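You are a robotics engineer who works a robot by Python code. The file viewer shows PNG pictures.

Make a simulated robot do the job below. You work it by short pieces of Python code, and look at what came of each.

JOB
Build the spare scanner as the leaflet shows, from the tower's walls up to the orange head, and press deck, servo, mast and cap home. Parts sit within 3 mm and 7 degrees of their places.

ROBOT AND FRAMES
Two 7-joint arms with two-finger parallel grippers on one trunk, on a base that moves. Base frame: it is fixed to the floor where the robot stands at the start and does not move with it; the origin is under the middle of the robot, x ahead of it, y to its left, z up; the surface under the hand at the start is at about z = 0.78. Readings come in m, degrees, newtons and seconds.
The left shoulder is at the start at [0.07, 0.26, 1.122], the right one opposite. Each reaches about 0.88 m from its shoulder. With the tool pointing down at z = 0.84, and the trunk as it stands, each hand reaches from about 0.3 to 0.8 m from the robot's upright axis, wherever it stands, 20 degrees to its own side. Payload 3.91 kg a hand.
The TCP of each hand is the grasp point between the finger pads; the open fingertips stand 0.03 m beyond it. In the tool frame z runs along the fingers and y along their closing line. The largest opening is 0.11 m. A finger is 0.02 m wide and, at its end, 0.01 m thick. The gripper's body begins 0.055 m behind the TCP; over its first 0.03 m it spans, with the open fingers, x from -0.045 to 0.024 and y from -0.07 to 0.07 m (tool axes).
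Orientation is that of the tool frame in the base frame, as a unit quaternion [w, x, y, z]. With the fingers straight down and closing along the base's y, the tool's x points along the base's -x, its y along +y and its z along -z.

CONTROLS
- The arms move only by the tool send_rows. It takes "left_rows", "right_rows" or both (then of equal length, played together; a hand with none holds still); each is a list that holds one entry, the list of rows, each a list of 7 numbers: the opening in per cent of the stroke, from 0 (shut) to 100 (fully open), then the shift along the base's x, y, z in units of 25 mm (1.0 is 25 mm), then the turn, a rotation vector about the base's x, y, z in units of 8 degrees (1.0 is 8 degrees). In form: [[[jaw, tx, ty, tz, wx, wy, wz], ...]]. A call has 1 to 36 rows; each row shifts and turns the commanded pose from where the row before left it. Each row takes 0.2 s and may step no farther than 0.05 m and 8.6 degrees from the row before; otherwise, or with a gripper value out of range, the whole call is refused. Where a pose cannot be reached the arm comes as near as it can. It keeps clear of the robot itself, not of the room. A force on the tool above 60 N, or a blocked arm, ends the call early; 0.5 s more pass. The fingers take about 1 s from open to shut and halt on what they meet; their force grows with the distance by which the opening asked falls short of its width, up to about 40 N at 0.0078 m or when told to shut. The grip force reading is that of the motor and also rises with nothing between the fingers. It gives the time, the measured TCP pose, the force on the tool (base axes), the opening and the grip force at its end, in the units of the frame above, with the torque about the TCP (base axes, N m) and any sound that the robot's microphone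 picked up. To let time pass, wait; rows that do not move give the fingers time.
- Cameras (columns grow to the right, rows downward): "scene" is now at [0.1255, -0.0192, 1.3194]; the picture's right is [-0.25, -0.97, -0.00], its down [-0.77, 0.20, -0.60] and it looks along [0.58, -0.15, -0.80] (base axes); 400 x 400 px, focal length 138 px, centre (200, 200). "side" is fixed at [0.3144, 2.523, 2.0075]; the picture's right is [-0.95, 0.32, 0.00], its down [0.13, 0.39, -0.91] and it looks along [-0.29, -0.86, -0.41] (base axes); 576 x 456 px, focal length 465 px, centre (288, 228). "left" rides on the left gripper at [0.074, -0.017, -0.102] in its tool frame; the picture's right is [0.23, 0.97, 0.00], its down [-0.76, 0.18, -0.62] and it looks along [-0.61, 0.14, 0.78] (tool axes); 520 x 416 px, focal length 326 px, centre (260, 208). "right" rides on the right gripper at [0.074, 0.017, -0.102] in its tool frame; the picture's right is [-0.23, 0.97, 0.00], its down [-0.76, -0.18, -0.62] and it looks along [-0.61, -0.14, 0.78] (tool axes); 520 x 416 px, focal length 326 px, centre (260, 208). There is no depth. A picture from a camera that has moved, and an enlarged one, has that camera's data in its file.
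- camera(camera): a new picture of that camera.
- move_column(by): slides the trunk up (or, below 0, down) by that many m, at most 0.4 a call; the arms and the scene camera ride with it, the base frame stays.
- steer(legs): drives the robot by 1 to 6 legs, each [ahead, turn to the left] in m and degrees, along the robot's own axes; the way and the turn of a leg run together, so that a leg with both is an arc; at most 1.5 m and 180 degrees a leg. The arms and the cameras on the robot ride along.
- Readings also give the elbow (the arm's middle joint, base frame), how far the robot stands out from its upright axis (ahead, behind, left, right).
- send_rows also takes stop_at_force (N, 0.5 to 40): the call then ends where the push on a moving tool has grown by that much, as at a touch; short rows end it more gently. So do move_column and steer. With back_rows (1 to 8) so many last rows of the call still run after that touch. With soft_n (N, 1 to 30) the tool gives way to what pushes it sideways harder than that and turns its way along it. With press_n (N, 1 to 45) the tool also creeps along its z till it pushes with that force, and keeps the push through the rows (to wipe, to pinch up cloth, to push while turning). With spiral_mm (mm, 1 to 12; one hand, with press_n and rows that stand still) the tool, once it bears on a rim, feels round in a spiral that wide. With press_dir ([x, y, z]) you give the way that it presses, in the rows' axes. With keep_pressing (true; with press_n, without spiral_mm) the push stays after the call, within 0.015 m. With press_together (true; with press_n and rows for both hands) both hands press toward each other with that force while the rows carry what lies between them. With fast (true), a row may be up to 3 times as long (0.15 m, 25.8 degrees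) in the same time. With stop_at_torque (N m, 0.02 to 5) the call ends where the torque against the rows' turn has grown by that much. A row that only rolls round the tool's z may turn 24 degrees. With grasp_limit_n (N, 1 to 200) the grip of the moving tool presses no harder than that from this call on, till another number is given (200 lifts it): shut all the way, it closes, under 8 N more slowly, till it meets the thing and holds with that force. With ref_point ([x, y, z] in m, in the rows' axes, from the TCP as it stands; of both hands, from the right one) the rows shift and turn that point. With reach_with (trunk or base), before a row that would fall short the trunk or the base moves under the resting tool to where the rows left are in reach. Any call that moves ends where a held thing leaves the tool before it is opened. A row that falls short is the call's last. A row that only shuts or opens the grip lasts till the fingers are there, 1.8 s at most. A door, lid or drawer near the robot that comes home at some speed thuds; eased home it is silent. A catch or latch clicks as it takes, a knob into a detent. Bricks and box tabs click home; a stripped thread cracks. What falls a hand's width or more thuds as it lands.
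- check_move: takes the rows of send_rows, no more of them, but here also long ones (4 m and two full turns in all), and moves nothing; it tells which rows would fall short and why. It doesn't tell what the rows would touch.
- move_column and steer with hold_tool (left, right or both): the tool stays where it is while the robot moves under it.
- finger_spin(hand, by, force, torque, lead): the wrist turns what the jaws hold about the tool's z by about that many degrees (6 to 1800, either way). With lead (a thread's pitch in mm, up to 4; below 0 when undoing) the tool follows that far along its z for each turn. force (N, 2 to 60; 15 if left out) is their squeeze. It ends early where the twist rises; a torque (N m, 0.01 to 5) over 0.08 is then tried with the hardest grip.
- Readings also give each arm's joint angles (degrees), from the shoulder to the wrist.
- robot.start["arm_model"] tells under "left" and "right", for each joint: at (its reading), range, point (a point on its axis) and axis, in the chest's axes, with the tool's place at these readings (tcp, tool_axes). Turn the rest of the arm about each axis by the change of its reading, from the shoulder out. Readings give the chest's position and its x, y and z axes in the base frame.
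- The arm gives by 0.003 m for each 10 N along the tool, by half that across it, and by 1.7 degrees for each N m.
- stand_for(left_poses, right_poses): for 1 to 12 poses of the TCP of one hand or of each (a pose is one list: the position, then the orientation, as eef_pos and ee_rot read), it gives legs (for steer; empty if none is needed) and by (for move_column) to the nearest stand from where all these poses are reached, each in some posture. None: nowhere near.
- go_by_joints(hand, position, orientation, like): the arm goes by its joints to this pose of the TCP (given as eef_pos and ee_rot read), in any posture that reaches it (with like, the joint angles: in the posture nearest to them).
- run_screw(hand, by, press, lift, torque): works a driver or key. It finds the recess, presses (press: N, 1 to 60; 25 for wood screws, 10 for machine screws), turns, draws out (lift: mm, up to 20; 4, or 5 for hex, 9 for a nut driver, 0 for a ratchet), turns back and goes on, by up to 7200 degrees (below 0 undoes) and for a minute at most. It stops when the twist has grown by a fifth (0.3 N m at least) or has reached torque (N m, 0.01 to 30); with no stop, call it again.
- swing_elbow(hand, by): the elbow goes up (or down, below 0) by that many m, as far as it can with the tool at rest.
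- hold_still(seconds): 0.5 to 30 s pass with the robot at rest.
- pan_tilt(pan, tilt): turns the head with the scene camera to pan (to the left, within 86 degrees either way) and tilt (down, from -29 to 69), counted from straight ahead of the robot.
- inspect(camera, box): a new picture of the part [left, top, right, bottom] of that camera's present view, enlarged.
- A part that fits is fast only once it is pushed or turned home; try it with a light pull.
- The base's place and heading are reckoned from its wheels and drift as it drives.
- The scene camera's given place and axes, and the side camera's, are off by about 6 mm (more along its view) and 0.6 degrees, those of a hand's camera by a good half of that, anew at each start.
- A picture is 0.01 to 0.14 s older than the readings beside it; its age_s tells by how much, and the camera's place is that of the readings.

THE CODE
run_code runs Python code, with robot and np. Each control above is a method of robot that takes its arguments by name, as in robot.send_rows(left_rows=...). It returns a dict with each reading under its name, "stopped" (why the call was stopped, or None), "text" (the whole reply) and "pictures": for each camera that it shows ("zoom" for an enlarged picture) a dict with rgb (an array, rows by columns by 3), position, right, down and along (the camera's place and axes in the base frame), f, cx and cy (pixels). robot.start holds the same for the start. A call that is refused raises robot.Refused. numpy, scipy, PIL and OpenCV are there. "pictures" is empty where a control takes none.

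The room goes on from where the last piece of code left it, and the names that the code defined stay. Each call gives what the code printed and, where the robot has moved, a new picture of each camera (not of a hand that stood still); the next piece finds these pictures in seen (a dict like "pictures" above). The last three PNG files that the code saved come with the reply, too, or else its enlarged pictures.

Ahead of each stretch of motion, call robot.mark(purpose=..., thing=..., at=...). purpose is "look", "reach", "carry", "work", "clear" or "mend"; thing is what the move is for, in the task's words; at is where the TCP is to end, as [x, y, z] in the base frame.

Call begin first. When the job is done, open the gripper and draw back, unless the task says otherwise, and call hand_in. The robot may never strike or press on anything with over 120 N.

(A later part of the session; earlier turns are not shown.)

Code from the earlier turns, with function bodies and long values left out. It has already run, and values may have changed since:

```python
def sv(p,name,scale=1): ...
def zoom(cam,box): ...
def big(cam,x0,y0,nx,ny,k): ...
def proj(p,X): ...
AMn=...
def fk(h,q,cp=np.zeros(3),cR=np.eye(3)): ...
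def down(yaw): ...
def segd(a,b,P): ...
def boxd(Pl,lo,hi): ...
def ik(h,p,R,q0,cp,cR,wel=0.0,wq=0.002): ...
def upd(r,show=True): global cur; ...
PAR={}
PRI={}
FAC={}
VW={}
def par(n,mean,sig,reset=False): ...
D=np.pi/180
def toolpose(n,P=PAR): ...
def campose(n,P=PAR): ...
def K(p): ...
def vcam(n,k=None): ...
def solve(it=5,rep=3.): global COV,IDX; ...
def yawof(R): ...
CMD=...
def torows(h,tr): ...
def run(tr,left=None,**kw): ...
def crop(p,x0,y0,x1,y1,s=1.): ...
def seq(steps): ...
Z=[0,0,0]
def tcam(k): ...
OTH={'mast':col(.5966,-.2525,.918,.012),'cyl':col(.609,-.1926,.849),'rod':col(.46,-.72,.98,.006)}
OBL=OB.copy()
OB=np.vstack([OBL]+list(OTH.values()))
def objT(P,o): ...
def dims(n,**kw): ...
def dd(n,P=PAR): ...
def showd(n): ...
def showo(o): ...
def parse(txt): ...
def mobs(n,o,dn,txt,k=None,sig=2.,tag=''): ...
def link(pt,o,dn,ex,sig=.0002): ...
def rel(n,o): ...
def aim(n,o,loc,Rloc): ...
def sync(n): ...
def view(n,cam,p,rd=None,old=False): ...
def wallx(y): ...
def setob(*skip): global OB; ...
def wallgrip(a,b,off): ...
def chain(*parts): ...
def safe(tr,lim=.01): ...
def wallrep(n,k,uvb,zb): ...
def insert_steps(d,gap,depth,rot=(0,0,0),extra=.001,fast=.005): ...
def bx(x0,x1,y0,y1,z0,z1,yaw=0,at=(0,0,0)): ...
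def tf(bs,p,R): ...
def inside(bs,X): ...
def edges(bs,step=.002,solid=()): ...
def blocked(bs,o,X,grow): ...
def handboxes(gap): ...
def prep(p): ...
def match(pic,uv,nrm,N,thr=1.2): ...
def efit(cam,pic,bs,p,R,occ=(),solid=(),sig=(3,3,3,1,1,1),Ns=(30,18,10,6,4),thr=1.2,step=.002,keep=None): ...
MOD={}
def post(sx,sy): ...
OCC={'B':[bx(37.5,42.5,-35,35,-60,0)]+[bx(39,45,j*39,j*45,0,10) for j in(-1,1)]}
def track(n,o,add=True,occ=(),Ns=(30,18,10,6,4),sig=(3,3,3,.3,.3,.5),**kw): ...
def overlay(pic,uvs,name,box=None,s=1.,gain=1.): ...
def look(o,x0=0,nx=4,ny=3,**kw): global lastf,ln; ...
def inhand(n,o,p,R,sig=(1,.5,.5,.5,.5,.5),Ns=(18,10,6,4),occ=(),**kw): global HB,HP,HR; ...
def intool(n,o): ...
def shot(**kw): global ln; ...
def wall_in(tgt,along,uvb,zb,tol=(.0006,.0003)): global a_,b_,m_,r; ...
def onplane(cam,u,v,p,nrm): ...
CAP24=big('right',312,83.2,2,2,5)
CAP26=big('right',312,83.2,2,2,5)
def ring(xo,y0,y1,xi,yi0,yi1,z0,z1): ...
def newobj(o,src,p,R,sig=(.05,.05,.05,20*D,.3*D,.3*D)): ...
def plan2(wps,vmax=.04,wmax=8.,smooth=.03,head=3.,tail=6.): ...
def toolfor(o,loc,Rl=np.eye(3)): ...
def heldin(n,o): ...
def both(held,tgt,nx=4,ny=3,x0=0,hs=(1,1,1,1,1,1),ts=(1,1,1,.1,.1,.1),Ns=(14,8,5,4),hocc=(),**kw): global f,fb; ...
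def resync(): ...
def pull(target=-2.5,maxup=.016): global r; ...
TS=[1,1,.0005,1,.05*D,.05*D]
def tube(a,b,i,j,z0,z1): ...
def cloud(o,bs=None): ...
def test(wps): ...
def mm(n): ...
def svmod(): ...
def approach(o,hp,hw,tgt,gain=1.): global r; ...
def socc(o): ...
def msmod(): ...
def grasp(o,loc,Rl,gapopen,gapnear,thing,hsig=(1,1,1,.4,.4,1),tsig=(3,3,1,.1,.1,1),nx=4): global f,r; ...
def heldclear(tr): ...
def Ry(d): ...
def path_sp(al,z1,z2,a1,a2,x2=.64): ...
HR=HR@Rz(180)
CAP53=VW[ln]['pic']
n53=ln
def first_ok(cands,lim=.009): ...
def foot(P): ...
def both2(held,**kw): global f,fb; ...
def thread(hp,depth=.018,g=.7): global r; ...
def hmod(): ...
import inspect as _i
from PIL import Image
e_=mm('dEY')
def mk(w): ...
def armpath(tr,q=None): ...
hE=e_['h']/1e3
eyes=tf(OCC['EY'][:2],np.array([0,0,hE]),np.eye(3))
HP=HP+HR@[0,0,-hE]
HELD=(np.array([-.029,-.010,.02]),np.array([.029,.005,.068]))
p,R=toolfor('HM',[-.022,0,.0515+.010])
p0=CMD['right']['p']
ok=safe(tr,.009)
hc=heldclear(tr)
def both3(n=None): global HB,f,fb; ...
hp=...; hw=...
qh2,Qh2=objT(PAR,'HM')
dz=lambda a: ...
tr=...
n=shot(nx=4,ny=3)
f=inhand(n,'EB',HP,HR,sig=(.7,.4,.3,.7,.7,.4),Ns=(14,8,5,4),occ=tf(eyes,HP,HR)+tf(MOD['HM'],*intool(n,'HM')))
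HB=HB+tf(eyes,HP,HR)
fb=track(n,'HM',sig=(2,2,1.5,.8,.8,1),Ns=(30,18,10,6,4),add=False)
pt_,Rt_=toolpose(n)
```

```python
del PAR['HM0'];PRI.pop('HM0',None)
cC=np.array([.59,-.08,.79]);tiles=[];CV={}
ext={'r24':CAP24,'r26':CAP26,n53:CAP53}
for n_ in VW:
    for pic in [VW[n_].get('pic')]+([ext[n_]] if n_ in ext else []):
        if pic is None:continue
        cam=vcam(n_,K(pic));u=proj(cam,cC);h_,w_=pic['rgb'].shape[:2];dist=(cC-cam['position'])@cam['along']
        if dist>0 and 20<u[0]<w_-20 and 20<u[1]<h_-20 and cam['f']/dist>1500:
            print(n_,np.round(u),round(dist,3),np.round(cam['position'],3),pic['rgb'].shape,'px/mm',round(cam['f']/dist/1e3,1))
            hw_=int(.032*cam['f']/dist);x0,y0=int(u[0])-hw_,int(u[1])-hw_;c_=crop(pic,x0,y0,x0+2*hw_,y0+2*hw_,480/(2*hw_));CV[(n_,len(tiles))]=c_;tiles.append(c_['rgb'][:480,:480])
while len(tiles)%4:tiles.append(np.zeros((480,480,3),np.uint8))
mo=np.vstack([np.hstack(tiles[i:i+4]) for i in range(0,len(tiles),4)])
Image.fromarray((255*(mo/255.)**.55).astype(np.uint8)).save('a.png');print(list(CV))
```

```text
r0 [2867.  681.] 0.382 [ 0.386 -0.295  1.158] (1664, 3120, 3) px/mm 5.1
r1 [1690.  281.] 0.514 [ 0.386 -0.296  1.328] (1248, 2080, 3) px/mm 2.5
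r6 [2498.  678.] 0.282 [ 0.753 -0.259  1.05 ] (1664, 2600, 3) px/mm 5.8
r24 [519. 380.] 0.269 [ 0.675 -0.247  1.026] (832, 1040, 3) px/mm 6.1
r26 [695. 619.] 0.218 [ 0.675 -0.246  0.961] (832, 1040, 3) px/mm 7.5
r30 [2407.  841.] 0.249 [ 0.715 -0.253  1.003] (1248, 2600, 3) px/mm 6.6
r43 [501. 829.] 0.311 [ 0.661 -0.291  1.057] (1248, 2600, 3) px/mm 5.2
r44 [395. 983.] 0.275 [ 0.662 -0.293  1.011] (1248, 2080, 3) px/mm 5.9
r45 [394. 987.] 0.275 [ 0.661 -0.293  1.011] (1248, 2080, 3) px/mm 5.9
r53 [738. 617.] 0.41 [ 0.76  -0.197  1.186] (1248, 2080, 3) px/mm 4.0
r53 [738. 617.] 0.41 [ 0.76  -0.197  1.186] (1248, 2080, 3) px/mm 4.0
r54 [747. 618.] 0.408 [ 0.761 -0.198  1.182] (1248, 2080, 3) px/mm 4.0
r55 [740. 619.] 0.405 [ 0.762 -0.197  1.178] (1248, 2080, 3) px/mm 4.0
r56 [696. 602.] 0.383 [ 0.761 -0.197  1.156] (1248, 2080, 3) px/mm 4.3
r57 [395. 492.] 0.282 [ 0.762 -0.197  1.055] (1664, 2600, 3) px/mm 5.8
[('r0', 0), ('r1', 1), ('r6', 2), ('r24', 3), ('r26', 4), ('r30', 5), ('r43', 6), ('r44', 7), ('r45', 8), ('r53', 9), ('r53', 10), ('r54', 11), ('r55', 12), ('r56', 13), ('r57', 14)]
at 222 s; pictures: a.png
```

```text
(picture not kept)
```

```python
par('C',[.59,-.08,.779,52*D,0,0],TS)
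dims('dC',a=(8.8,1),b=(14.8,1),h=(22,3))
mobs('r24','C','dC','-a,-b,0:228,93;a,-b,0:155,189;-a,b,0:393,159;-a,-b,h:295,179;a,-b,h:217,277;a,b,h:388,344;-a,b,h:470,246',K(CV[('r24',3)]))
mobs('r43','C','dC','-a,-b,0:369,163;a,-b,0:250,147;-a,b,0:391,332;-a,-b,h:310,255;a,-b,h:182,238;a,b,h:214,412;-a,b,h:332,427',K(CV[('r43',6)]))
mobs('r53','C','dC','a,-b,0:338,268;-a,-b,0:298,374;a,-b,h:264,237;-a,-b,h:222,349;-a,b,h:34,267;a,b,h:75,157',K(CV[('r53',9)]))
mobs('r1','C','dC','-a,b,0:235,35;-a,-b,0:92,233;-a,b,h:303,80;-a,-b,h:155,284;a,-b,h:244,335;a,b,h:395,131',K(CV[('r1',1)]),sig=3.)
solve();showo('C');showd('dC')
for v_ in['r24','r43','r53','r1']:print(np.round(FAC[(v_,'C')][0](PAR),1).tolist())
print({k_:np.round(PAR['p_'+k_],4).tolist() for k_ in['l2_tr','l2_br','l2_bl','l2_tl','l1_tr','l1_br','l1_bl','l1_tl']})
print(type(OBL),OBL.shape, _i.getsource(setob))
ims=[]
for v_ in['r44','r53','r1']:
    pic=VW[v_]['pic'];cam=vcam(v_);O_=OBL[((OBL-cam['position'])@cam['along'])>.03];uv=np.array([proj(cam,x) for x in O_]);uv=uv[(np.abs(uv)<4000).all(1)]
    overlay(pic,[uv],{'r44':'a.png','r53':'b.png','r1':'c.png'}[v_],s=.7)
```

```text
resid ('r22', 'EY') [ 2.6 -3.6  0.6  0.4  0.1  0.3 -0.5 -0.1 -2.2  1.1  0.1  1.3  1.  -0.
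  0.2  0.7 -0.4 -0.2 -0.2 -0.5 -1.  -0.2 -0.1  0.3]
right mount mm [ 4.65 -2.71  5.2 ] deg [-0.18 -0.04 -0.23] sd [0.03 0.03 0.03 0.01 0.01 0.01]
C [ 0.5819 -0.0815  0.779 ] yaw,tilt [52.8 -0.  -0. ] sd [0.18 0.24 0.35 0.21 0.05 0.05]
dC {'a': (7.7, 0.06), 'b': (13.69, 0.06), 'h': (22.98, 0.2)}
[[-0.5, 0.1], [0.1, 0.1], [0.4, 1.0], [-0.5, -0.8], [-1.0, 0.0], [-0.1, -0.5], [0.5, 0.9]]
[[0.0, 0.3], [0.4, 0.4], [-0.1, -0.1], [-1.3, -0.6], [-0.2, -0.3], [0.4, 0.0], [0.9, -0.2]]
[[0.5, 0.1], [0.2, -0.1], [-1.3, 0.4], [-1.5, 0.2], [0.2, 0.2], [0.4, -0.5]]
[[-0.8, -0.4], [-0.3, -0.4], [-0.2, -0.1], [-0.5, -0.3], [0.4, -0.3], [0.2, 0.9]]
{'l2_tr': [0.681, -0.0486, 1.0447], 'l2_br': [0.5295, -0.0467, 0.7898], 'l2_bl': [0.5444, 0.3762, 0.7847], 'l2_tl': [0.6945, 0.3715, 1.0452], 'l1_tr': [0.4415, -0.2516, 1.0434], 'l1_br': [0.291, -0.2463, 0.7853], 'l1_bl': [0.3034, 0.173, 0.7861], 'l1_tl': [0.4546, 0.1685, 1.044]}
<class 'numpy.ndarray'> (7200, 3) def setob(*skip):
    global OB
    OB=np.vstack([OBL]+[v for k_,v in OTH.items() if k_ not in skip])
at 222 s; pictures: a.png, b.png, c.png
```

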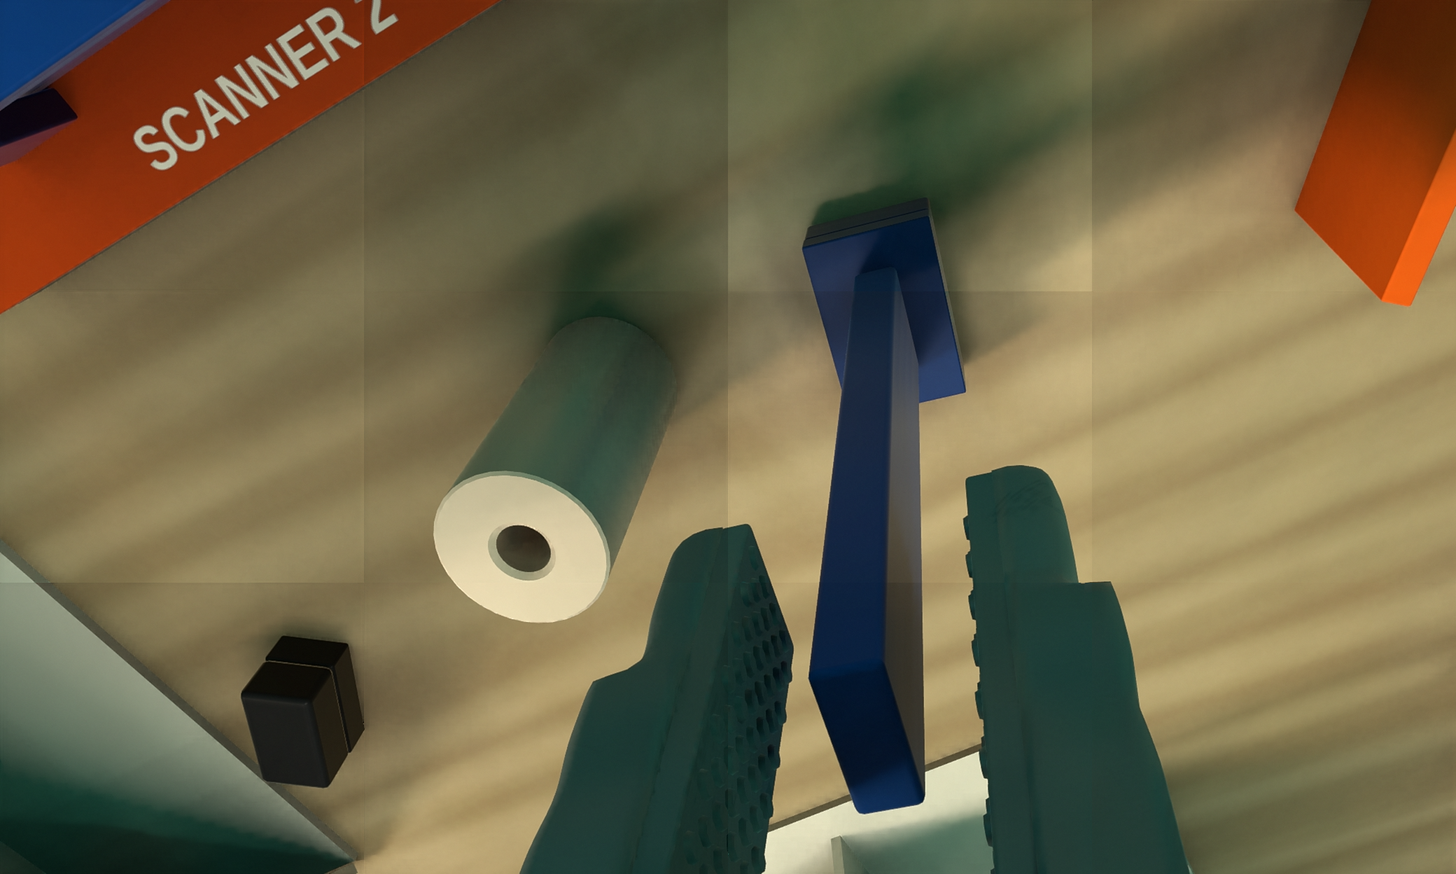

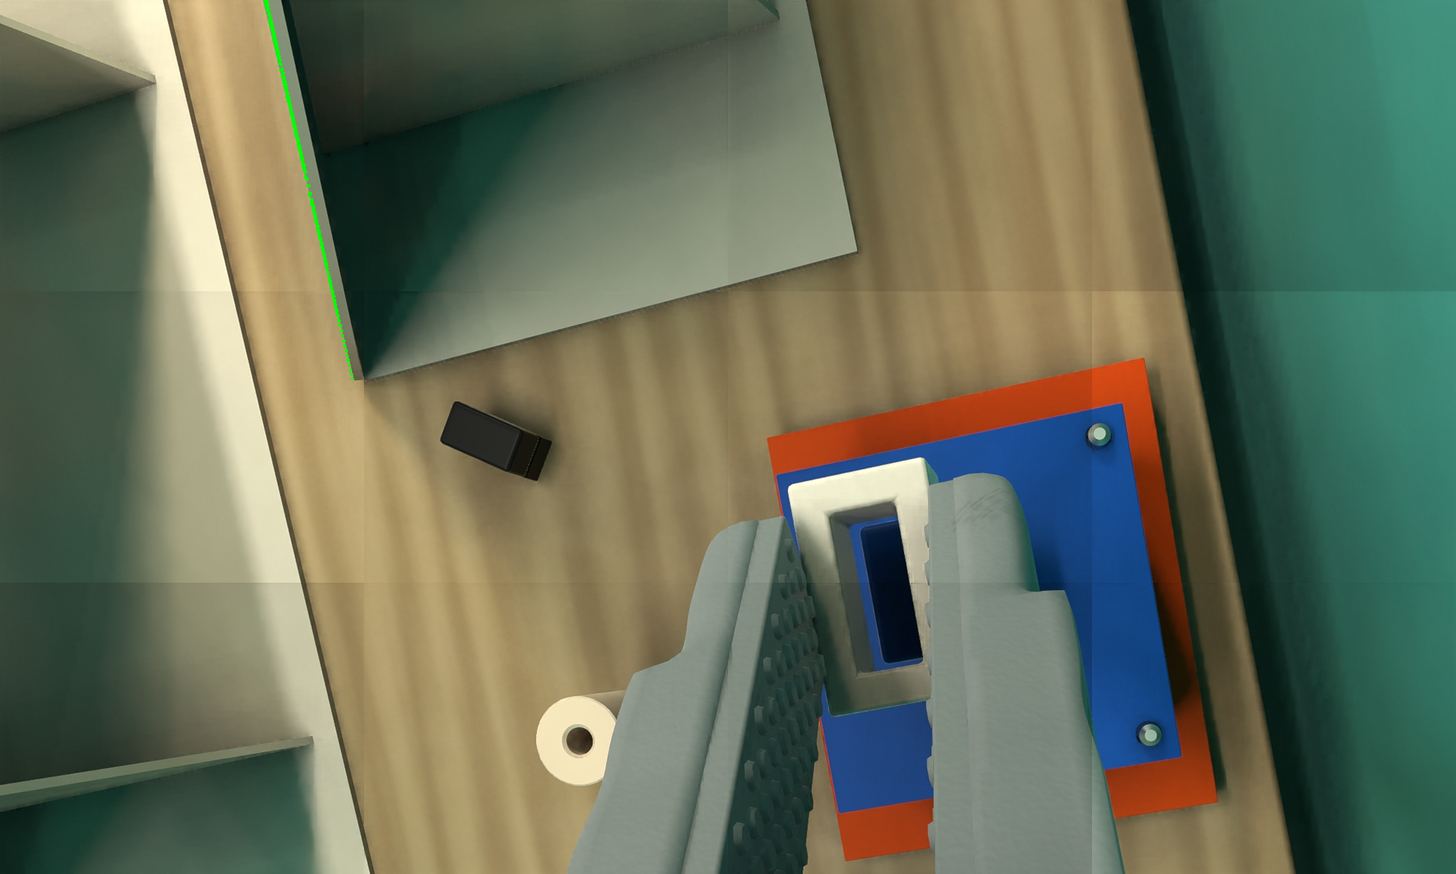

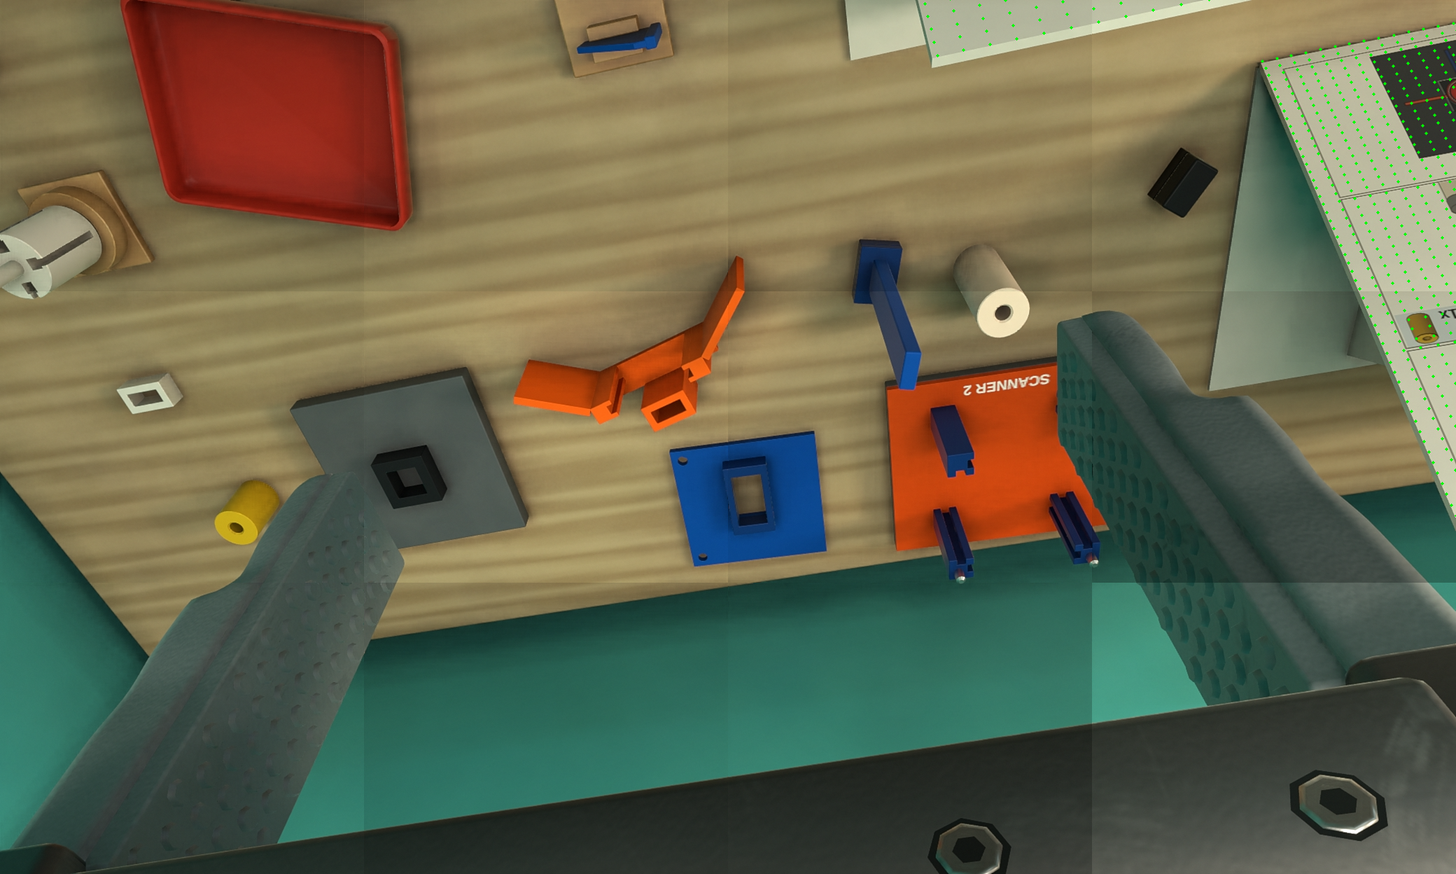

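```python
q=np.array(cur['right_joint angles']);cp=np.array(cur['chest position']);cR=np.array(cur['chest axes']).T
P_,A_,t_,R_=fk('right',q,cp,cR);print(np.round((P_-t_)@R_,3));print(np.round(A_@R_,2));print(AMn['right']['rg'])
zs=big('scene',255,85,2,2,6);sv(crop(zs,0,0,800,800,1.5),'a.png')
zd=zoom('side',[30,115,130,215]);sv(crop(zd,0,0,zd['rgb'].shape[1],zd['rgb'].shape[0],2),'b.png')
print([n_ for n_ in VW if VW[n_]['cam']!='right'], PAR['scene'],PAR['side'])
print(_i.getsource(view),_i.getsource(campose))
```

```text
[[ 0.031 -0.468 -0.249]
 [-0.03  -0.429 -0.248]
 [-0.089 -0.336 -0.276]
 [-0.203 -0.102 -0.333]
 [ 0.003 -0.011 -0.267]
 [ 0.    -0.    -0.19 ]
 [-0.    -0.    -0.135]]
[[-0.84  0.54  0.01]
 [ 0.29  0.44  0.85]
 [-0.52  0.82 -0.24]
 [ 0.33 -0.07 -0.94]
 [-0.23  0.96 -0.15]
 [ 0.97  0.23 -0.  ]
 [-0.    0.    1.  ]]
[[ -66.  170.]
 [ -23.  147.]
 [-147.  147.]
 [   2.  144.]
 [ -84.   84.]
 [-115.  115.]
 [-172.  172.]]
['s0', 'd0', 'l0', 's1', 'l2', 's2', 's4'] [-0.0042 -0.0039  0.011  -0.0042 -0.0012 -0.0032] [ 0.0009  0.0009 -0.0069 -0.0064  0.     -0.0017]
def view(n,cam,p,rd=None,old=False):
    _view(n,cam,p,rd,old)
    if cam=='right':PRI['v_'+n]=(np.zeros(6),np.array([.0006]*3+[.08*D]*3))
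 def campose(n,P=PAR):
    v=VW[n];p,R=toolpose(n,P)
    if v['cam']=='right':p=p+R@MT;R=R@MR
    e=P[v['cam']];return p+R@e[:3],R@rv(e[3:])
at 222 s; pictures: a.png, b.png
```

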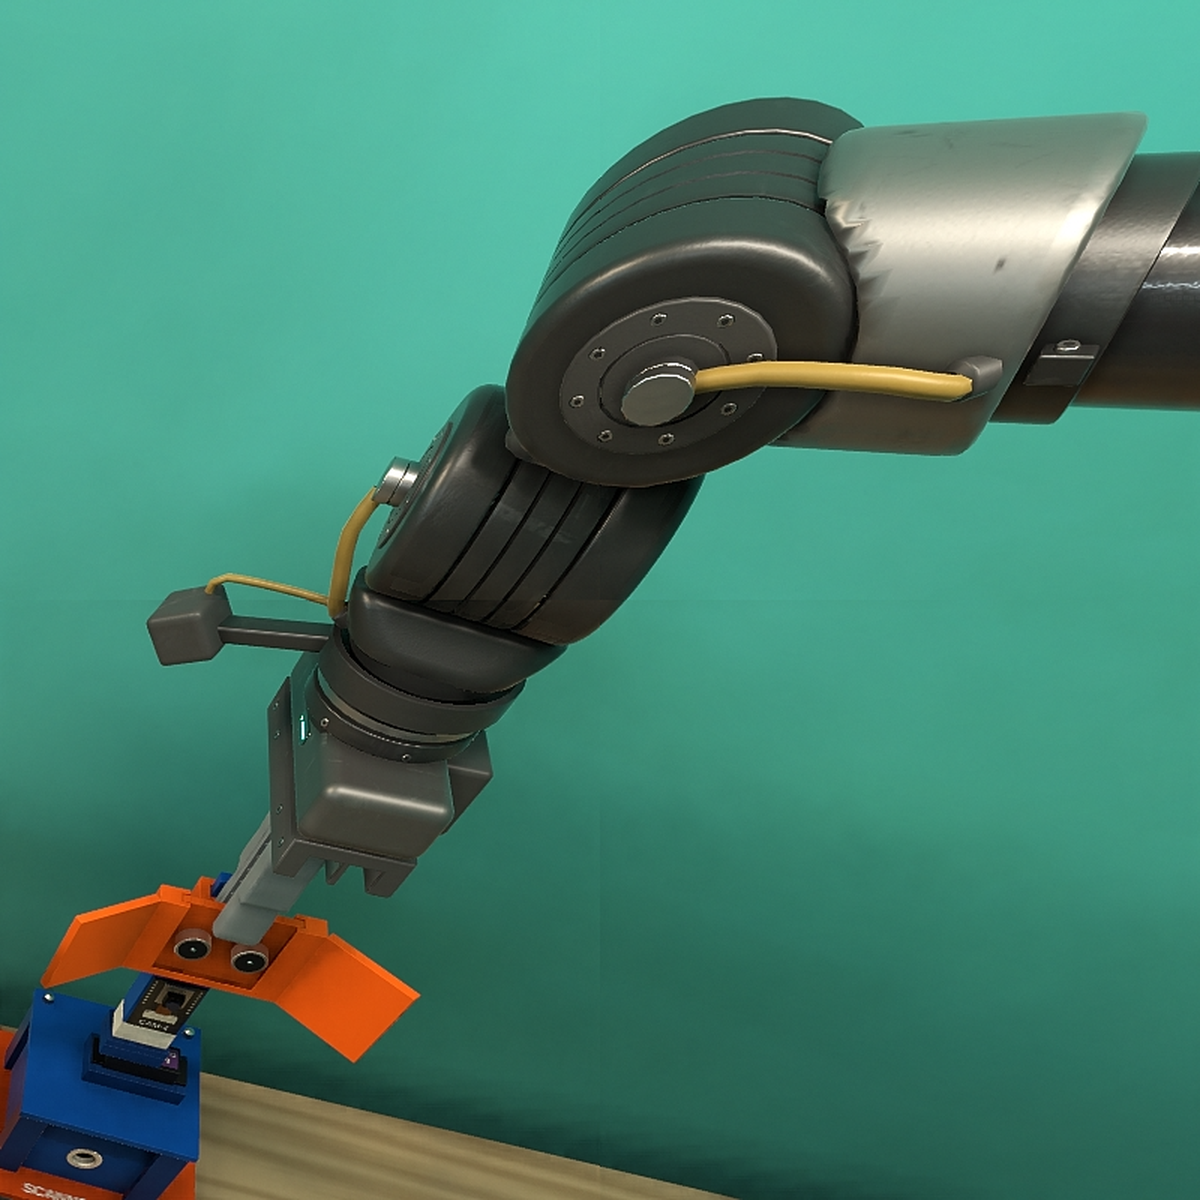

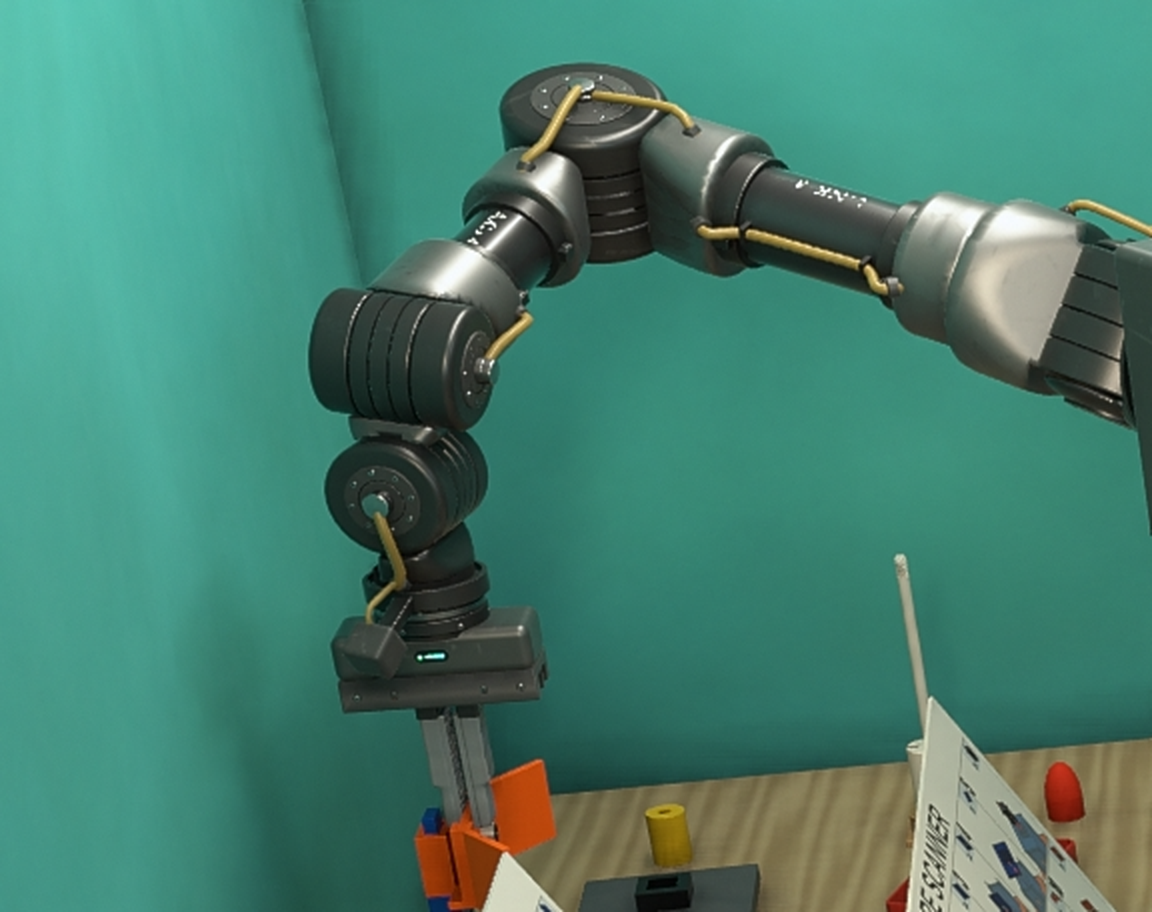

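```python
def cyld(O,c,ax,r_,h_):
    d=O-c;a=d@ax;rad=np.sqrt(np.maximum((d*d).sum(1)-a*a,0));return float(np.hypot(np.maximum(rad-r_,0),np.maximum(np.abs(a)-h_,0)).min())
def line(a,b,n=120):return np.linspace(a,b,n)
pp=lambda k:PAR['p_'+k]
nb2=np.array([.866,-.03,-.5])*.004
E2=np.vstack([line(pp('l2_br')+[-.003,0,-.005],pp('l2_tr')),line(pp('l2_tr'),pp('l2_tl'))]);E1=np.vstack([line(pp('l1_br'),pp('l1_tr')),line(pp('l1_tr'),pp('l1_tl'))])
OTH['edges']=np.vstack([E2,E2+nb2,E1,E1+nb2])
OTH['head']=np.vstack([cloud('HM'),cloud('HM',[bx(-31,-17.5,-28,28,5,51.5)])]);setob()
OBn=OB[np.linalg.norm(OB[:,:2]-[.6,-.12],axis=1)<.33]
def fullclear(p,R,gap,q,O=None):
    O=OBn if O is None else O;Pl=(O-p)@R;P_,A_,_,_=fk('right',q,cp,cR)
    return dict(fing=boxd(Pl,[-.011,-gap/2-.016,-.055],[.011,gap/2+.016,.033]),body=boxd(Pl,[-.047,-.066,-.108],[.026,.066,-.055]),cam=boxd(Pl,[.02,-.005,-.135],[.1,.04,-.088]),
      fl=cyld(O,p-R[:,2]*.13,R[:,2],.043,.028),d6=cyld(O,P_[5],A_[5],.039,.052),d5=cyld(O,P_[4],A_[4],.043,.056),fore=segd(P_[3],P_[4],O)-.05)
qc,Qc=objT(PAR,'C')
def capgrip(g,t,dy=0):
    Rl=down(g+dy)@Ry(t);s_=max((.003-.013+.033*np.cos(t*D)+.010*abs(np.sin(t*D)))/np.cos(t*D),.015)
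    return np.array([0,0,.013])-s_*Rl[:,2],Rl
q0=np.array(cur['right_joint angles']);out=[]
for g in(0,90,180,270):
    for t in range(-50,51,5):
        loc,Rl=capgrip(g,t);p=qc+Qc@loc;R=Qc@Rl
        qi=np.array([90,35,-125,100,-60,0,(q0[6]+267-(52.8+g))]);qi[6]=np.clip(qi[6],-165,165)
        q_,e=ik('right',p,R,qi,cp,cR)
        c_=fullclear(p,R,.04 if g%180==0 else .028,q_);out.append((min(c_.values()),g,t,round(e,1),{k_:round(float(v_),3) for k_,v_ in c_.items()},q_.round(0)))
for o_ in sorted(out,key=lambda x:-x[0])[:14]:print(*o_[1:])
```

```text
0 -25 0.0 {'fing': 0.012, 'body': 0.014, 'cam': 0.076, 'fl': 0.057, 'd6': 0.052, 'd5': 0.041, 'fore': 0.061} [  68.   61. -126.  123.  -13.  -44.   97.]
0 -20 0.0 {'fing': 0.011, 'body': 0.012, 'cam': 0.077, 'fl': 0.045, 'd6': 0.059, 'd5': 0.056, 'fore': 0.074} [  72.   57. -126.  122.  -25.  -41.  108.]
0 -30 0.0 {'fing': 0.013, 'body': 0.009, 'cam': 0.075, 'fl': 0.058, 'd6': 0.044, 'd5': 0.025, 'fore': 0.045} [  63.   63. -126.  123.    0.  -44.   85.]
0 -35 0.0 {'fing': 0.014, 'body': 0.009, 'cam': 0.074, 'fl': 0.054, 'd6': 0.038, 'd5': 0.013, 'fore': 0.03} [  57.   65. -124.  123.   14.  -42.   74.]
180 30 0.0 {'fing': 0.013, 'body': 0.008, 'cam': 0.02, 'fl': 0.058, 'd6': 0.044, 'd5': 0.025, 'fore': 0.045} [  63.   63. -126.  123.    0.  -44.  -95.]
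180 35 0.0 {'fing': 0.014, 'body': 0.008, 'cam': 0.033, 'fl': 0.054, 'd6': 0.037, 'd5': 0.013, 'fore': 0.03} [  57.   65. -125.  123.   14.  -42. -106.]
0 -40 0.0 {'fing': 0.014, 'body': 0.008, 'cam': 0.073, 'fl': 0.051, 'd6': 0.034, 'd5': 0.006, 'fore': 0.022} [  52.   65. -124.  122.   26.  -39.   64.]
180 40 0.0 {'fing': 0.014, 'body': 0.008, 'cam': 0.046, 'fl': 0.051, 'd6': 0.034, 'd5': 0.006, 'fore': 0.022} [  52.   65. -124.  122.   26.  -39. -116.]
180 25 0.0 {'fing': 0.012, 'body': 0.008, 'cam': 0.006, 'fl': 0.057, 'd6': 0.052, 'd5': 0.041, 'fore': 0.061} [  68.   61. -126.  123.  -13.  -44.  -83.]
0 -15 0.0 {'fing': 0.01, 'body': 0.004, 'cam': 0.078, 'fl': 0.034, 'd6': 0.058, 'd5': 0.052, 'fore': 0.067} [  75.   54. -126.  120.  -35.  -38.  117.]
0 -45 0.0 {'fing': 0.015, 'body': 0.008, 'cam': 0.073, 'fl': 0.049, 'd6': 0.032, 'd5': 0.002, 'fore': 0.019} [  46.   65. -123.  120.   37.  -34.   57.]
180 45 0.0 {'fing': 0.015, 'body': 0.008, 'cam': 0.053, 'fl': 0.049, 'd6': 0.032, 'd5': 0.002, 'fore': 0.019} [  46.   65. -123.  120.   37.  -34. -123.]
0 -50 0.0 {'fing': 0.015, 'body': 0.008, 'cam': 0.074, 'fl': 0.048, 'd6': 0.032, 'd5': 0.001, 'fore': 0.018} [  41.   64. -122.  118.   45.  -29.   52.]
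180 50 0.0 {'fing': 0.015, 'body': 0.008, 'cam': 0.048, 'fl': 0.048, 'd6': 0.032, 'd5': 0.001, 'fore': 0.018} [  41.   64. -122.  118.   45.  -29. -128.]
at 222 s; pictures: none, as the robot has not moved
```

```python
qa,Qa=objT(PAR,'MA');p0=CMD['right']['p']
for g,t in[(0,-23),(180,28)]:
    loc,Rl=capgrip(g,t);p=qc+Qc@loc;R=Qc@Rl;pm=qa+Qa@(loc+[0,0,-.010]);Rm=Qa@Rl
    yy=52.8+g
    w=[(p0+[0,0,.04],267),((.67,-.16,1.10),down((267*2+yy)/3)@Ry(t/3)),((.63,-.13,1.10),down((267+2*yy)/3)@Ry(2*t/3)),(p+[.01,-.01,.26],R),(p+[0,0,.1],R),(p,R),(p+[0,0,.1],R),(p+[.01,-.01,.26],R),(pm+[0,0,.04],Rm),(pm,Rm)]
    print(g,t,loc,test(w))
    q_=q0.copy()
    for p1,R1 in w:
        R1=down(R1) if np.isscalar(R1) else R1;q_,e=ik('right',np.array(p1),R1,q_,cp,cR)
        print('  ',np.round(p1,3),q_.round(0),round(e,1),{k_:round(float(v_),3) for k_,v_ in fullclear(np.array(p1),R1,.038,q_).items()})
```

```text
0 -23 [-0.0103  0.      0.0373] right hand would fall short: row 4, 5, 8, 9, 10 (row 4: joint 3, 4 at its end (1 is at the shoulder); short by 0.013 m and 15.0 degrees; another posture of the arm reaches the last pose; with reach_with the robot looks for a place from which the rows are in reach)
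   [ 0.717 -0.183  1.086] [ 127.   61. -132.  109.  -77.   14. -104.] 0.0 {'fing': 0.027, 'body': 0.07, 'cam': 0.095, 'fl': 0.094, 'd6': 0.086, 'd5': 0.087, 'fore': 0.105}
   [ 0.67 -0.16  1.1 ] [ 126.   58. -127.  114.  -81.   21.  -25.] 0.0 {'fing': 0.046, 'body': 0.113, 'cam': 0.061, 'fl': 0.122, 'd6': 0.115, 'd5': 0.114, 'fore': 0.13}
   [ 0.63 -0.13  1.1 ] [ 126.   67. -121.  124.  -72.   22.   52.] 0.0 {'fing': 0.049, 'body': 0.12, 'cam': 0.133, 'fl': 0.159, 'd6': 0.155, 'd5': 0.149, 'fore': 0.163}
   [ 0.586 -0.1    1.076] [ 137.   61. -145.  142.  -51.   -9.  137.] 23.1 {'fing': 0.066, 'body': 0.094, 'cam': 0.082, 'fl': 0.137, 'd6': 0.2, 'd5': 0.219, 'fore': 0.226}
   [ 0.576 -0.09   0.916] [ 100.   57. -144.  136.  -29.  -41.  121.] 0.0 {'fing': 0.018, 'body': 0.047, 'cam': 0.032, 'fl': 0.049, 'd6': 0.048, 'd5': 0.113, 'fore': 0.115}
   [ 0.576 -0.09   0.816] [  81.   54. -143.  123.   -8.  -43.  105.] 0.0 {'fing': 0.013, 'body': 0.016, 'cam': 0.076, 'fl': 0.052, 'd6': 0.057, 'd5': 0.048, 'fore': 0.068}
   [ 0.576 -0.09   0.916] [  97.   59. -139.  136.  -32.  -41.  121.] 0.0 {'fing': 0.018, 'body': 0.047, 'cam': 0.032, 'fl': 0.049, 'd6': 0.049, 'd5': 0.113, 'fore': 0.115}
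   [ 0.586 -0.1    1.076] [ 137.   61. -145.  142.  -51.   -9.  137.] 23.1 {'fing': 0.066, 'body': 0.094, 'cam': 0.082, 'fl': 0.137, 'd6': 0.2, 'd5': 0.219, 'fore': 0.226}
   [ 0.729 -0.185  1.091] [ 118.   70. -114.  122.  -82.  -12.  170.] 14.1 {'fing': 0.031, 'body': 0.102, 'cam': 0.134, 'fl': 0.126, 'd6': 0.144, 'd5': 0.139, 'fore': 0.153}
   [ 0.729 -0.185  1.051] [ 102.   71. -103.  121.  -82.  -19.  170.] 10.9 {'fing': 0.0, 'body': 0.066, 'cam': 0.099, 'fl': 0.115, 'd6': 0.146, 'd5': 0.135, 'fore': 0.147}
180 28 [-0.0127  0.      0.0368] right hand would fall short: row 4, 5, 8, 9 (row 4: joint 3, 4 at its end (1 is at the shoulder); short by 0.03 m and 7.0 degrees; another posture of the arm reaches the last pose; with reach_with the robot looks for a place from which the rows are in reach)
   [ 0.717 -0.183  1.086] [ 127.   61. -132.  109.  -77.   14. -104.] 0.0 {'fing': 0.027, 'body': 0.07, 'cam': 0.095, 'fl': 0.094, 'd6': 0.086, 'd5': 0.087, 'fore': 0.105}
   [ 0.67 -0.16  1.1 ] [ 131.   68. -128.  123.  -74.   12.  -83.] 0.0 {'fing': 0.04, 'body': 0.117, 'cam': 0.128, 'fl': 0.146, 'd6': 0.148, 'd5': 0.145, 'fore': 0.16}
   [ 0.63 -0.13  1.1 ] [ 132.   72. -126.  137.  -68.    3.  -61.] 0.0 {'fing': 0.053, 'body': 0.119, 'cam': 0.162, 'fl': 0.177, 'd6': 0.207, 'd5': 0.201, 'fore': 0.215}
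   [ 0.584 -0.102  1.076] [ 137.   67. -145.  142.  -49.  -11.  -49.] 31.2 {'fing': 0.066, 'body': 0.074, 'cam': 0.163, 'fl': 0.128, 'd6': 0.188, 'd5': 0.22, 'fore': 0.232}
   [ 0.574 -0.092  0.916] [  96.   63. -143.  137.  -20.  -45.  -71.] 0.0 {'fing': 0.018, 'body': 0.045, 'cam': 0.048, 'fl': 0.04, 'd6': 0.028, 'd5': 0.098, 'fore': 0.097}
   [ 0.574 -0.092  0.816] [  76.   57. -142.  123.    3.  -44.  -88.] 0.0 {'fing': 0.014, 'body': 0.008, 'cam': 0.014, 'fl': 0.06, 'd6': 0.048, 'd5': 0.032, 'fore': 0.052}
   [ 0.574 -0.092  0.916] [  94.   64. -140.  137.  -22.  -45.  -71.] 0.0 {'fing': 0.018, 'body': 0.045, 'cam': 0.048, 'fl': 0.04, 'd6': 0.028, 'd5': 0.098, 'fore': 0.097}
   [ 0.584 -0.102  1.076] [ 137.   67. -145.  142.  -49.  -11.  -49.] 31.2 {'fing': 0.066, 'body': 0.074, 'cam': 0.163, 'fl': 0.128, 'd6': 0.188, 'd5': 0.22, 'fore': 0.232}
   [ 0.727 -0.185  1.09 ] [ 137.   61. -145.  129.  -69.  -19.    2.] 0.0 {'fing': 0.031, 'body': 0.095, 'cam': 0.081, 'fl': 0.138, 'd6': 0.178, 'd5': 0.167, 'fore': 0.179}
   [ 0.727 -0.185  1.05 ] [ 130.   61. -145.  127.  -65.  -25.    1.] 0.0 {'fing': 0.0, 'body': 0.057, 'cam': 0.081, 'fl': 0.112, 'd6': 0.16, 'd5': 0.163, 'fore': 0.171}
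at 222 s; pictures: scene, side
```

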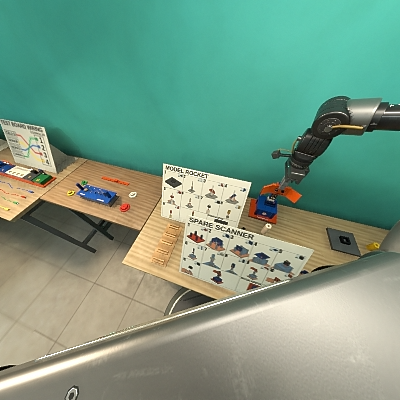

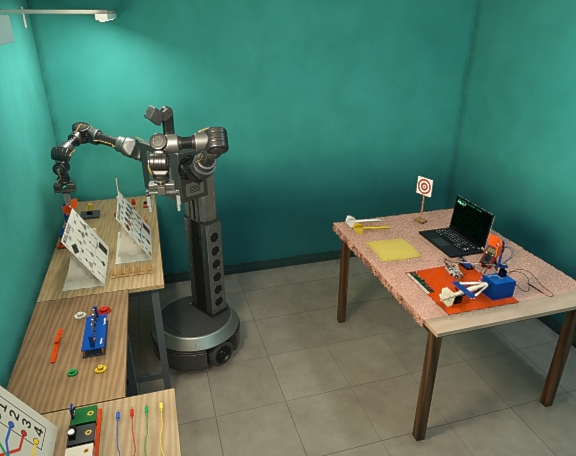

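```python
TC=28;locC,RlC=capgrip(180,TC);pC=qc+Qc@locC;RC=Qc@RlC;yC=232.8
def rep(tr,q=None,every=1):
    q_=np.array(cur['right_joint angles']) if q is None else q;mn=9
    for i_,t_ in enumerate(tr):
        q_,e=ik('right',t_[0],t_[1],q_,cp,cR);c_=fullclear(t_[0],t_[1],max(t_[2]*.0011,.027 if HELD is not None else 0),q_);mn=min(mn,min(c_.values()))
        if i_%every==0:print('  ',np.round(t_[0],3),q_.round(0),round(e,1),{k_:int(v_*1e3) for k_,v_ in c_.items()})
    return mn
HELD=None
hovC=pC+[-.006,-.012,.03]
w=[(p0+[0,0,.025],None,.011),((.68,-.17,1.087),down(260)@Ry(3),.02),((.605,-.14,1.06),down(242)@Ry(7),.03),((.578,-.128,.98),down(yC)@Ry(13),.038),((.568,-.116,.90),down(yC)@Ry(22),.038),(hovC,RC,.038)]
tr=chain(lambda:seq([(Z,.009),(Z,.011)]),lambda:plan2(w,vmax=.03,tail=6,smooth=.02))
rep(tr);print(robot.check_move(right_rows=torows('right',tr))['text'])
cam=vcam(n);overlay(VW[n]['pic'],[np.array([proj(cam,x) for x in OTH['cyl']])],'a.png',box=(300,100,1100,800),s=1)
```

```text
[ 0.717 -0.183  1.046] [ 122.   61. -133.  109.  -72.    8. -103.] 0.0 {'fing': 0, 'body': 71, 'cam': 96, 'fl': 95, 'd6': 89, 'd5': 86, 'fore': 103}
   [ 0.717 -0.183  1.046] [ 122.   61. -133.  109.  -72.    8. -103.] 0.0 {'fing': 0, 'body': 71, 'cam': 96, 'fl': 95, 'd6': 89, 'd5': 86, 'fore': 103}
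   [ 0.717 -0.183  1.052] [ 123.   61. -133.  109.  -73.    9. -103.] 0.0 {'fing': 0, 'body': 71, 'cam': 96, 'fl': 95, 'd6': 89, 'd5': 87, 'fore': 103}
   [ 0.713 -0.181  1.067] [ 125.   61. -132.  111.  -75.   10. -102.] 0.0 {'fing': 8, 'body': 76, 'cam': 101, 'fl': 100, 'd6': 95, 'd5': 93, 'fore': 110}
   [ 0.692 -0.174  1.081] [ 128.   63. -131.  116.  -76.   12.  -94.] 0.0 {'fing': 22, 'body': 94, 'cam': 113, 'fl': 120, 'd6': 116, 'd5': 114, 'fore': 130}
   [ 0.666 -0.164  1.082] [ 129.   65. -130.  123.  -75.   10.  -82.] 0.0 {'fing': 27, 'body': 107, 'cam': 131, 'fl': 148, 'd6': 149, 'd5': 143, 'fore': 157}
   [ 0.64  -0.154  1.073] [ 128.   65. -129.  129.  -73.    7.  -70.] 0.0 {'fing': 40, 'body': 99, 'cam': 126, 'fl': 151, 'd6': 180, 'd5': 171, 'fore': 183}
   [ 0.615 -0.144  1.062] [ 126.   65. -129.  136.  -70.    3.  -57.] 0.0 {'fing': 52, 'body': 98, 'cam': 119, 'fl': 150, 'd6': 196, 'd5': 194, 'fore': 207}
   [ 0.598 -0.137  1.04 ] [ 122.   65. -130.  139.  -67.   -4.  -50.] 0.0 {'fing': 62, 'body': 80, 'cam': 102, 'fl': 136, 'd6': 184, 'd5': 207, 'fore': 211}
   [ 0.589 -0.133  1.013] [ 117.   64. -131.  141.  -64.  -12.  -46.] 0.0 {'fing': 68, 'body': 57, 'cam': 82, 'fl': 110, 'd6': 159, 'd5': 208, 'fore': 206}
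   [ 0.58  -0.129  0.986] [ 111.   64. -132.  141.  -59.  -21.  -44.] 0.0 {'fing': 71, 'body': 42, 'cam': 66, 'fl': 85, 'd6': 129, 'd5': 184, 'fore': 189}
   [ 0.575 -0.125  0.957] [ 104.   64. -132.  141.  -54.  -29.  -48.] 0.0 {'fing': 60, 'body': 30, 'cam': 57, 'fl': 68, 'd6': 97, 'd5': 157, 'fore': 160}
   [ 0.572 -0.12   0.929] [  97.   65. -132.  139.  -45.  -36.  -55.] 0.0 {'fing': 48, 'body': 34, 'cam': 50, 'fl': 55, 'd6': 64, 'd5': 129, 'fore': 130}
   [ 0.569 -0.116  0.902] [  89.   66. -131.  136.  -35.  -41.  -65.] 0.0 {'fing': 37, 'body': 47, 'cam': 49, 'fl': 43, 'd6': 35, 'd5': 100, 'fore': 102}
   [ 0.568 -0.112  0.881] [  82.   67. -130.  133.  -25.  -44.  -74.] 0.0 {'fing': 27, 'body': 57, 'cam': 45, 'fl': 46, 'd6': 21, 'd5': 75, 'fore': 80}
   [ 0.568 -0.108  0.865] [  77.   67. -130.  131.  -17.  -45.  -81.] 0.0 {'fing': 20, 'body': 47, 'cam': 41, 'fl': 55, 'd6': 19, 'd5': 57, 'fore': 65}
   [ 0.568 -0.106  0.854] [  74.   66. -129.  130.  -12.  -45.  -85.] 0.0 {'fing': 17, 'body': 35, 'cam': 38, 'fl': 62, 'd6': 22, 'd5': 44, 'fore': 55}
   [ 0.568 -0.104  0.848] [  72.   66. -129.  129.   -9.  -45.  -88.] 0.0 {'fing': 15, 'body': 29, 'cam': 37, 'fl': 64, 'd6': 25, 'd5': 37, 'fore': 50}
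   [ 0.568 -0.104  0.846] [  71.   66. -129.  129.   -8.  -45.  -89.] 0.0 {'fing': 15, 'body': 27, 'cam': 36, 'fl': 65, 'd6': 27, 'd5': 34, 'fore': 49}
every row is in reach
at 222 s; pictures: scene, side, a.png
```

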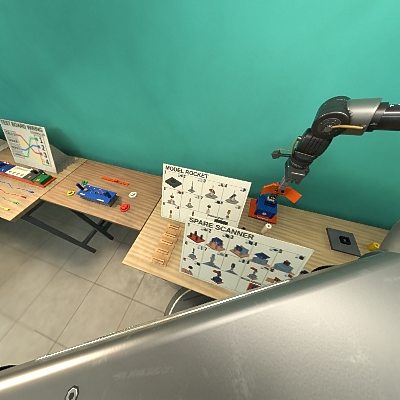

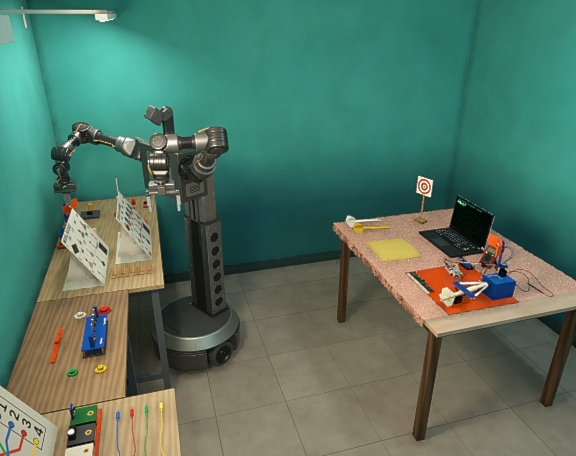

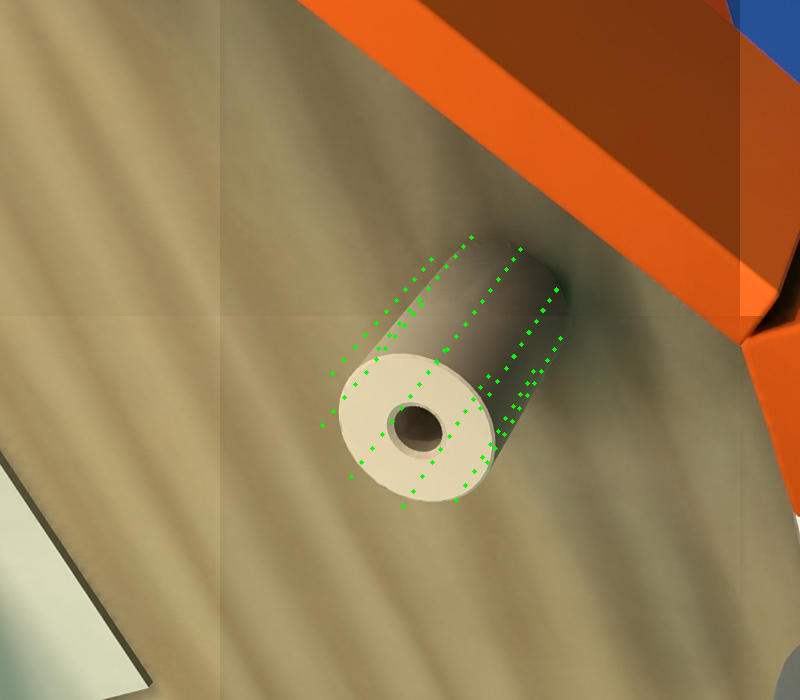

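```python
TC=27;locC,RlC=capgrip(180,TC);pC=qc+Qc@locC;RC=Qc@RlC
c_=mm('dC');MOD['C']=[bx(-c_['a'],c_['a'],-c_['b'],c_['b'],0,c_['h'])]
hovC=pC+[-.001,-.009,.03]
w=[(p0+[0,0,.032],None,.011),((.68,-.17,1.092),down(260)@Ry(3),.02),((.608,-.14,1.06),down(242)@Ry(7),.03),((.578,-.127,.98),down(yC)@Ry(13),.039),((.572,-.113,.90),down(yC)@Ry(20.5),.039),(hovC,RC,.039)]
tr=chain(lambda:seq([(Z,.009),(Z,.011)]),lambda:plan2(w,vmax=.03,tail=6,smooth=.015))
rep(tr[3:],every=2);t_=robot.check_move(right_rows=torows('right',tr))['text'];print(t_)
if t_.startswith('every row'):
    robot.mark(purpose='clear',thing='orange sensor plate',at=(p0+[0,0,.032]).tolist())
    r=run(tr[:2]);HB=[]
    if r['right_finger_gap']>.008:
        robot.mark(purpose='reach',thing='cap',at=pC.tolist())
        r=run(tr[2:])
        look('C',nx=4,sig=(3,3,.7,.1,.1,.7),Ns=(40,24,12,6,4));print(rel(ln,'C')[0]*1e3)
        cp=np.array(cur['chest position']);print(fullclear(*toolpose(ln),.039,np.array(cur['right_joint angles'])))
        overlay(VW[ln]['pic'],[lastf[0]['uv']],'a.png',box=(300,0,1700,1248),s=.9,gain=1.5)
        zs=big('scene',215,140,2,2,6);sv(crop(zs,0,0,800,800,1.3),'b.png')
```

```text
[ 0.716 -0.182  1.069] [ 126.   61. -132.  110.  -75.   11. -103.] 0.0 {'fing': 10, 'body': 72, 'cam': 97, 'fl': 96, 'd6': 90, 'd5': 90, 'fore': 107}
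   [ 0.67  -0.166  1.088] [ 129.   65. -130.  121.  -75.   12.  -85.] 0.0 {'fing': 31, 'body': 113, 'cam': 127, 'fl': 142, 'd6': 143, 'd5': 138, 'fore': 153}
   [ 0.62  -0.145  1.065] [ 127.   65. -129.  134.  -71.    4.  -59.] 0.0 {'fing': 49, 'body': 98, 'cam': 121, 'fl': 151, 'd6': 197, 'd5': 190, 'fore': 203}
   [ 0.592 -0.133  1.016] [ 118.   64. -131.  140.  -64.  -11.  -47.] 0.0 {'fing': 66, 'body': 60, 'cam': 84, 'fl': 114, 'd6': 164, 'd5': 210, 'fore': 206}
   [ 0.576 -0.123  0.96 ] [ 105.   64. -132.  140.  -54.  -28.  -47.] 0.0 {'fing': 59, 'body': 32, 'cam': 55, 'fl': 70, 'd6': 102, 'd5': 160, 'fore': 164}
   [ 0.572 -0.113  0.903] [  90.   65. -131.  135.  -38.  -39.  -61.] 0.0 {'fing': 34, 'body': 49, 'cam': 42, 'fl': 49, 'd6': 45, 'd5': 106, 'fore': 109}
   [ 0.573 -0.105  0.866] [  79.   65. -130.  131.  -21.  -44.  -77.] 0.0 {'fing': 17, 'body': 47, 'cam': 33, 'fl': 58, 'd6': 26, 'd5': 64, 'fore': 74}
   [ 0.573 -0.101  0.848] [  74.   65. -129.  128.  -13.  -44.  -84.] 0.0 {'fing': 13, 'body': 28, 'cam': 29, 'fl': 69, 'd6': 30, 'd5': 44, 'fore': 60}
every row is in reach
t 223.2 stop None p [0.7169, -0.1832, 1.0449] q [0.008, 0.724, 0.689, 0.005] F [0.2, 0.0, 0.2] T [0.02, -0.01, -0.02] gap 0.0114 0.1 J [122.5, 61.5, -133.1, 109.5, -72.1, 8.5, -103.4] elb [0.5976, -0.3812, 1.3765] chest [0.0915, 0.0005, 1.2877] clr 0.095
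   left_mean force [0.03, 0.14, 0.07]
   right_mean force [0.26, 0.01, 0.22]
   right joints allow a turn about the tool's z of [270.0, -70.0]
  meas-cmd mm [-0.5 -0.5 -0.6] deg [-0.16  0.   -0.  ]
t 227.0 stop None p [0.5732, -0.1013, 0.8464] q [-0.102, 0.873, 0.43, 0.204] F [0.0, 0.5, 0.2] T [-0.01, -0.01, 0.02] gap 0.0385 0.0 J [68.6, 66.1, -121.6, 128.0, -16.8, -44.2, -83.7] elb [0.5887, -0.4063, 1.2059] chest [0.0915, 0.0005, 1.2879] clr 0.033
   right joints allow a turn about the tool's z of [250.0, -90.0]
  meas-cmd mm [-0.3 -1.1  0.5] deg [-0.4   0.5  -0.32]
  efit vis 57 ok 57 good 57 rms 1.19 shift [0.84 0.18 0.32] [-0.   -0.   -0.13]
  resid ('r22', 'EY') [ 2.6 -3.6  0.6  0.4  0.1  0.3 -0.5 -0.1 -2.2  1.1  0.1  1.3  1.  -0.
  0.2  0.7 -0.4 -0.2 -0.2 -0.5 -1.  -0.2 -0.1  0.3]
right mount mm [ 4.65 -2.7   5.2 ] deg [-0.18 -0.04 -0.23] sd [0.03 0.03 0.03 0.01 0.01 0.01]
  view r79 reading error mm [0.73 0.25 0.66]
[-21.5491  -5.2457  67.076 ]
{'fing': np.float64(0.014863586649894405), 'body': np.float64(0.02748120123591752), 'cam': np.float64(0.02898652109256541), 'fl': 0.07060812593756326, 'd6': 0.03092831173351527, 'd5': 0.045031050220251036, 'fore': np.float64(0.0602341812197892)}
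at 227 s; pictures: scene, right, side, a.png, b.png
```

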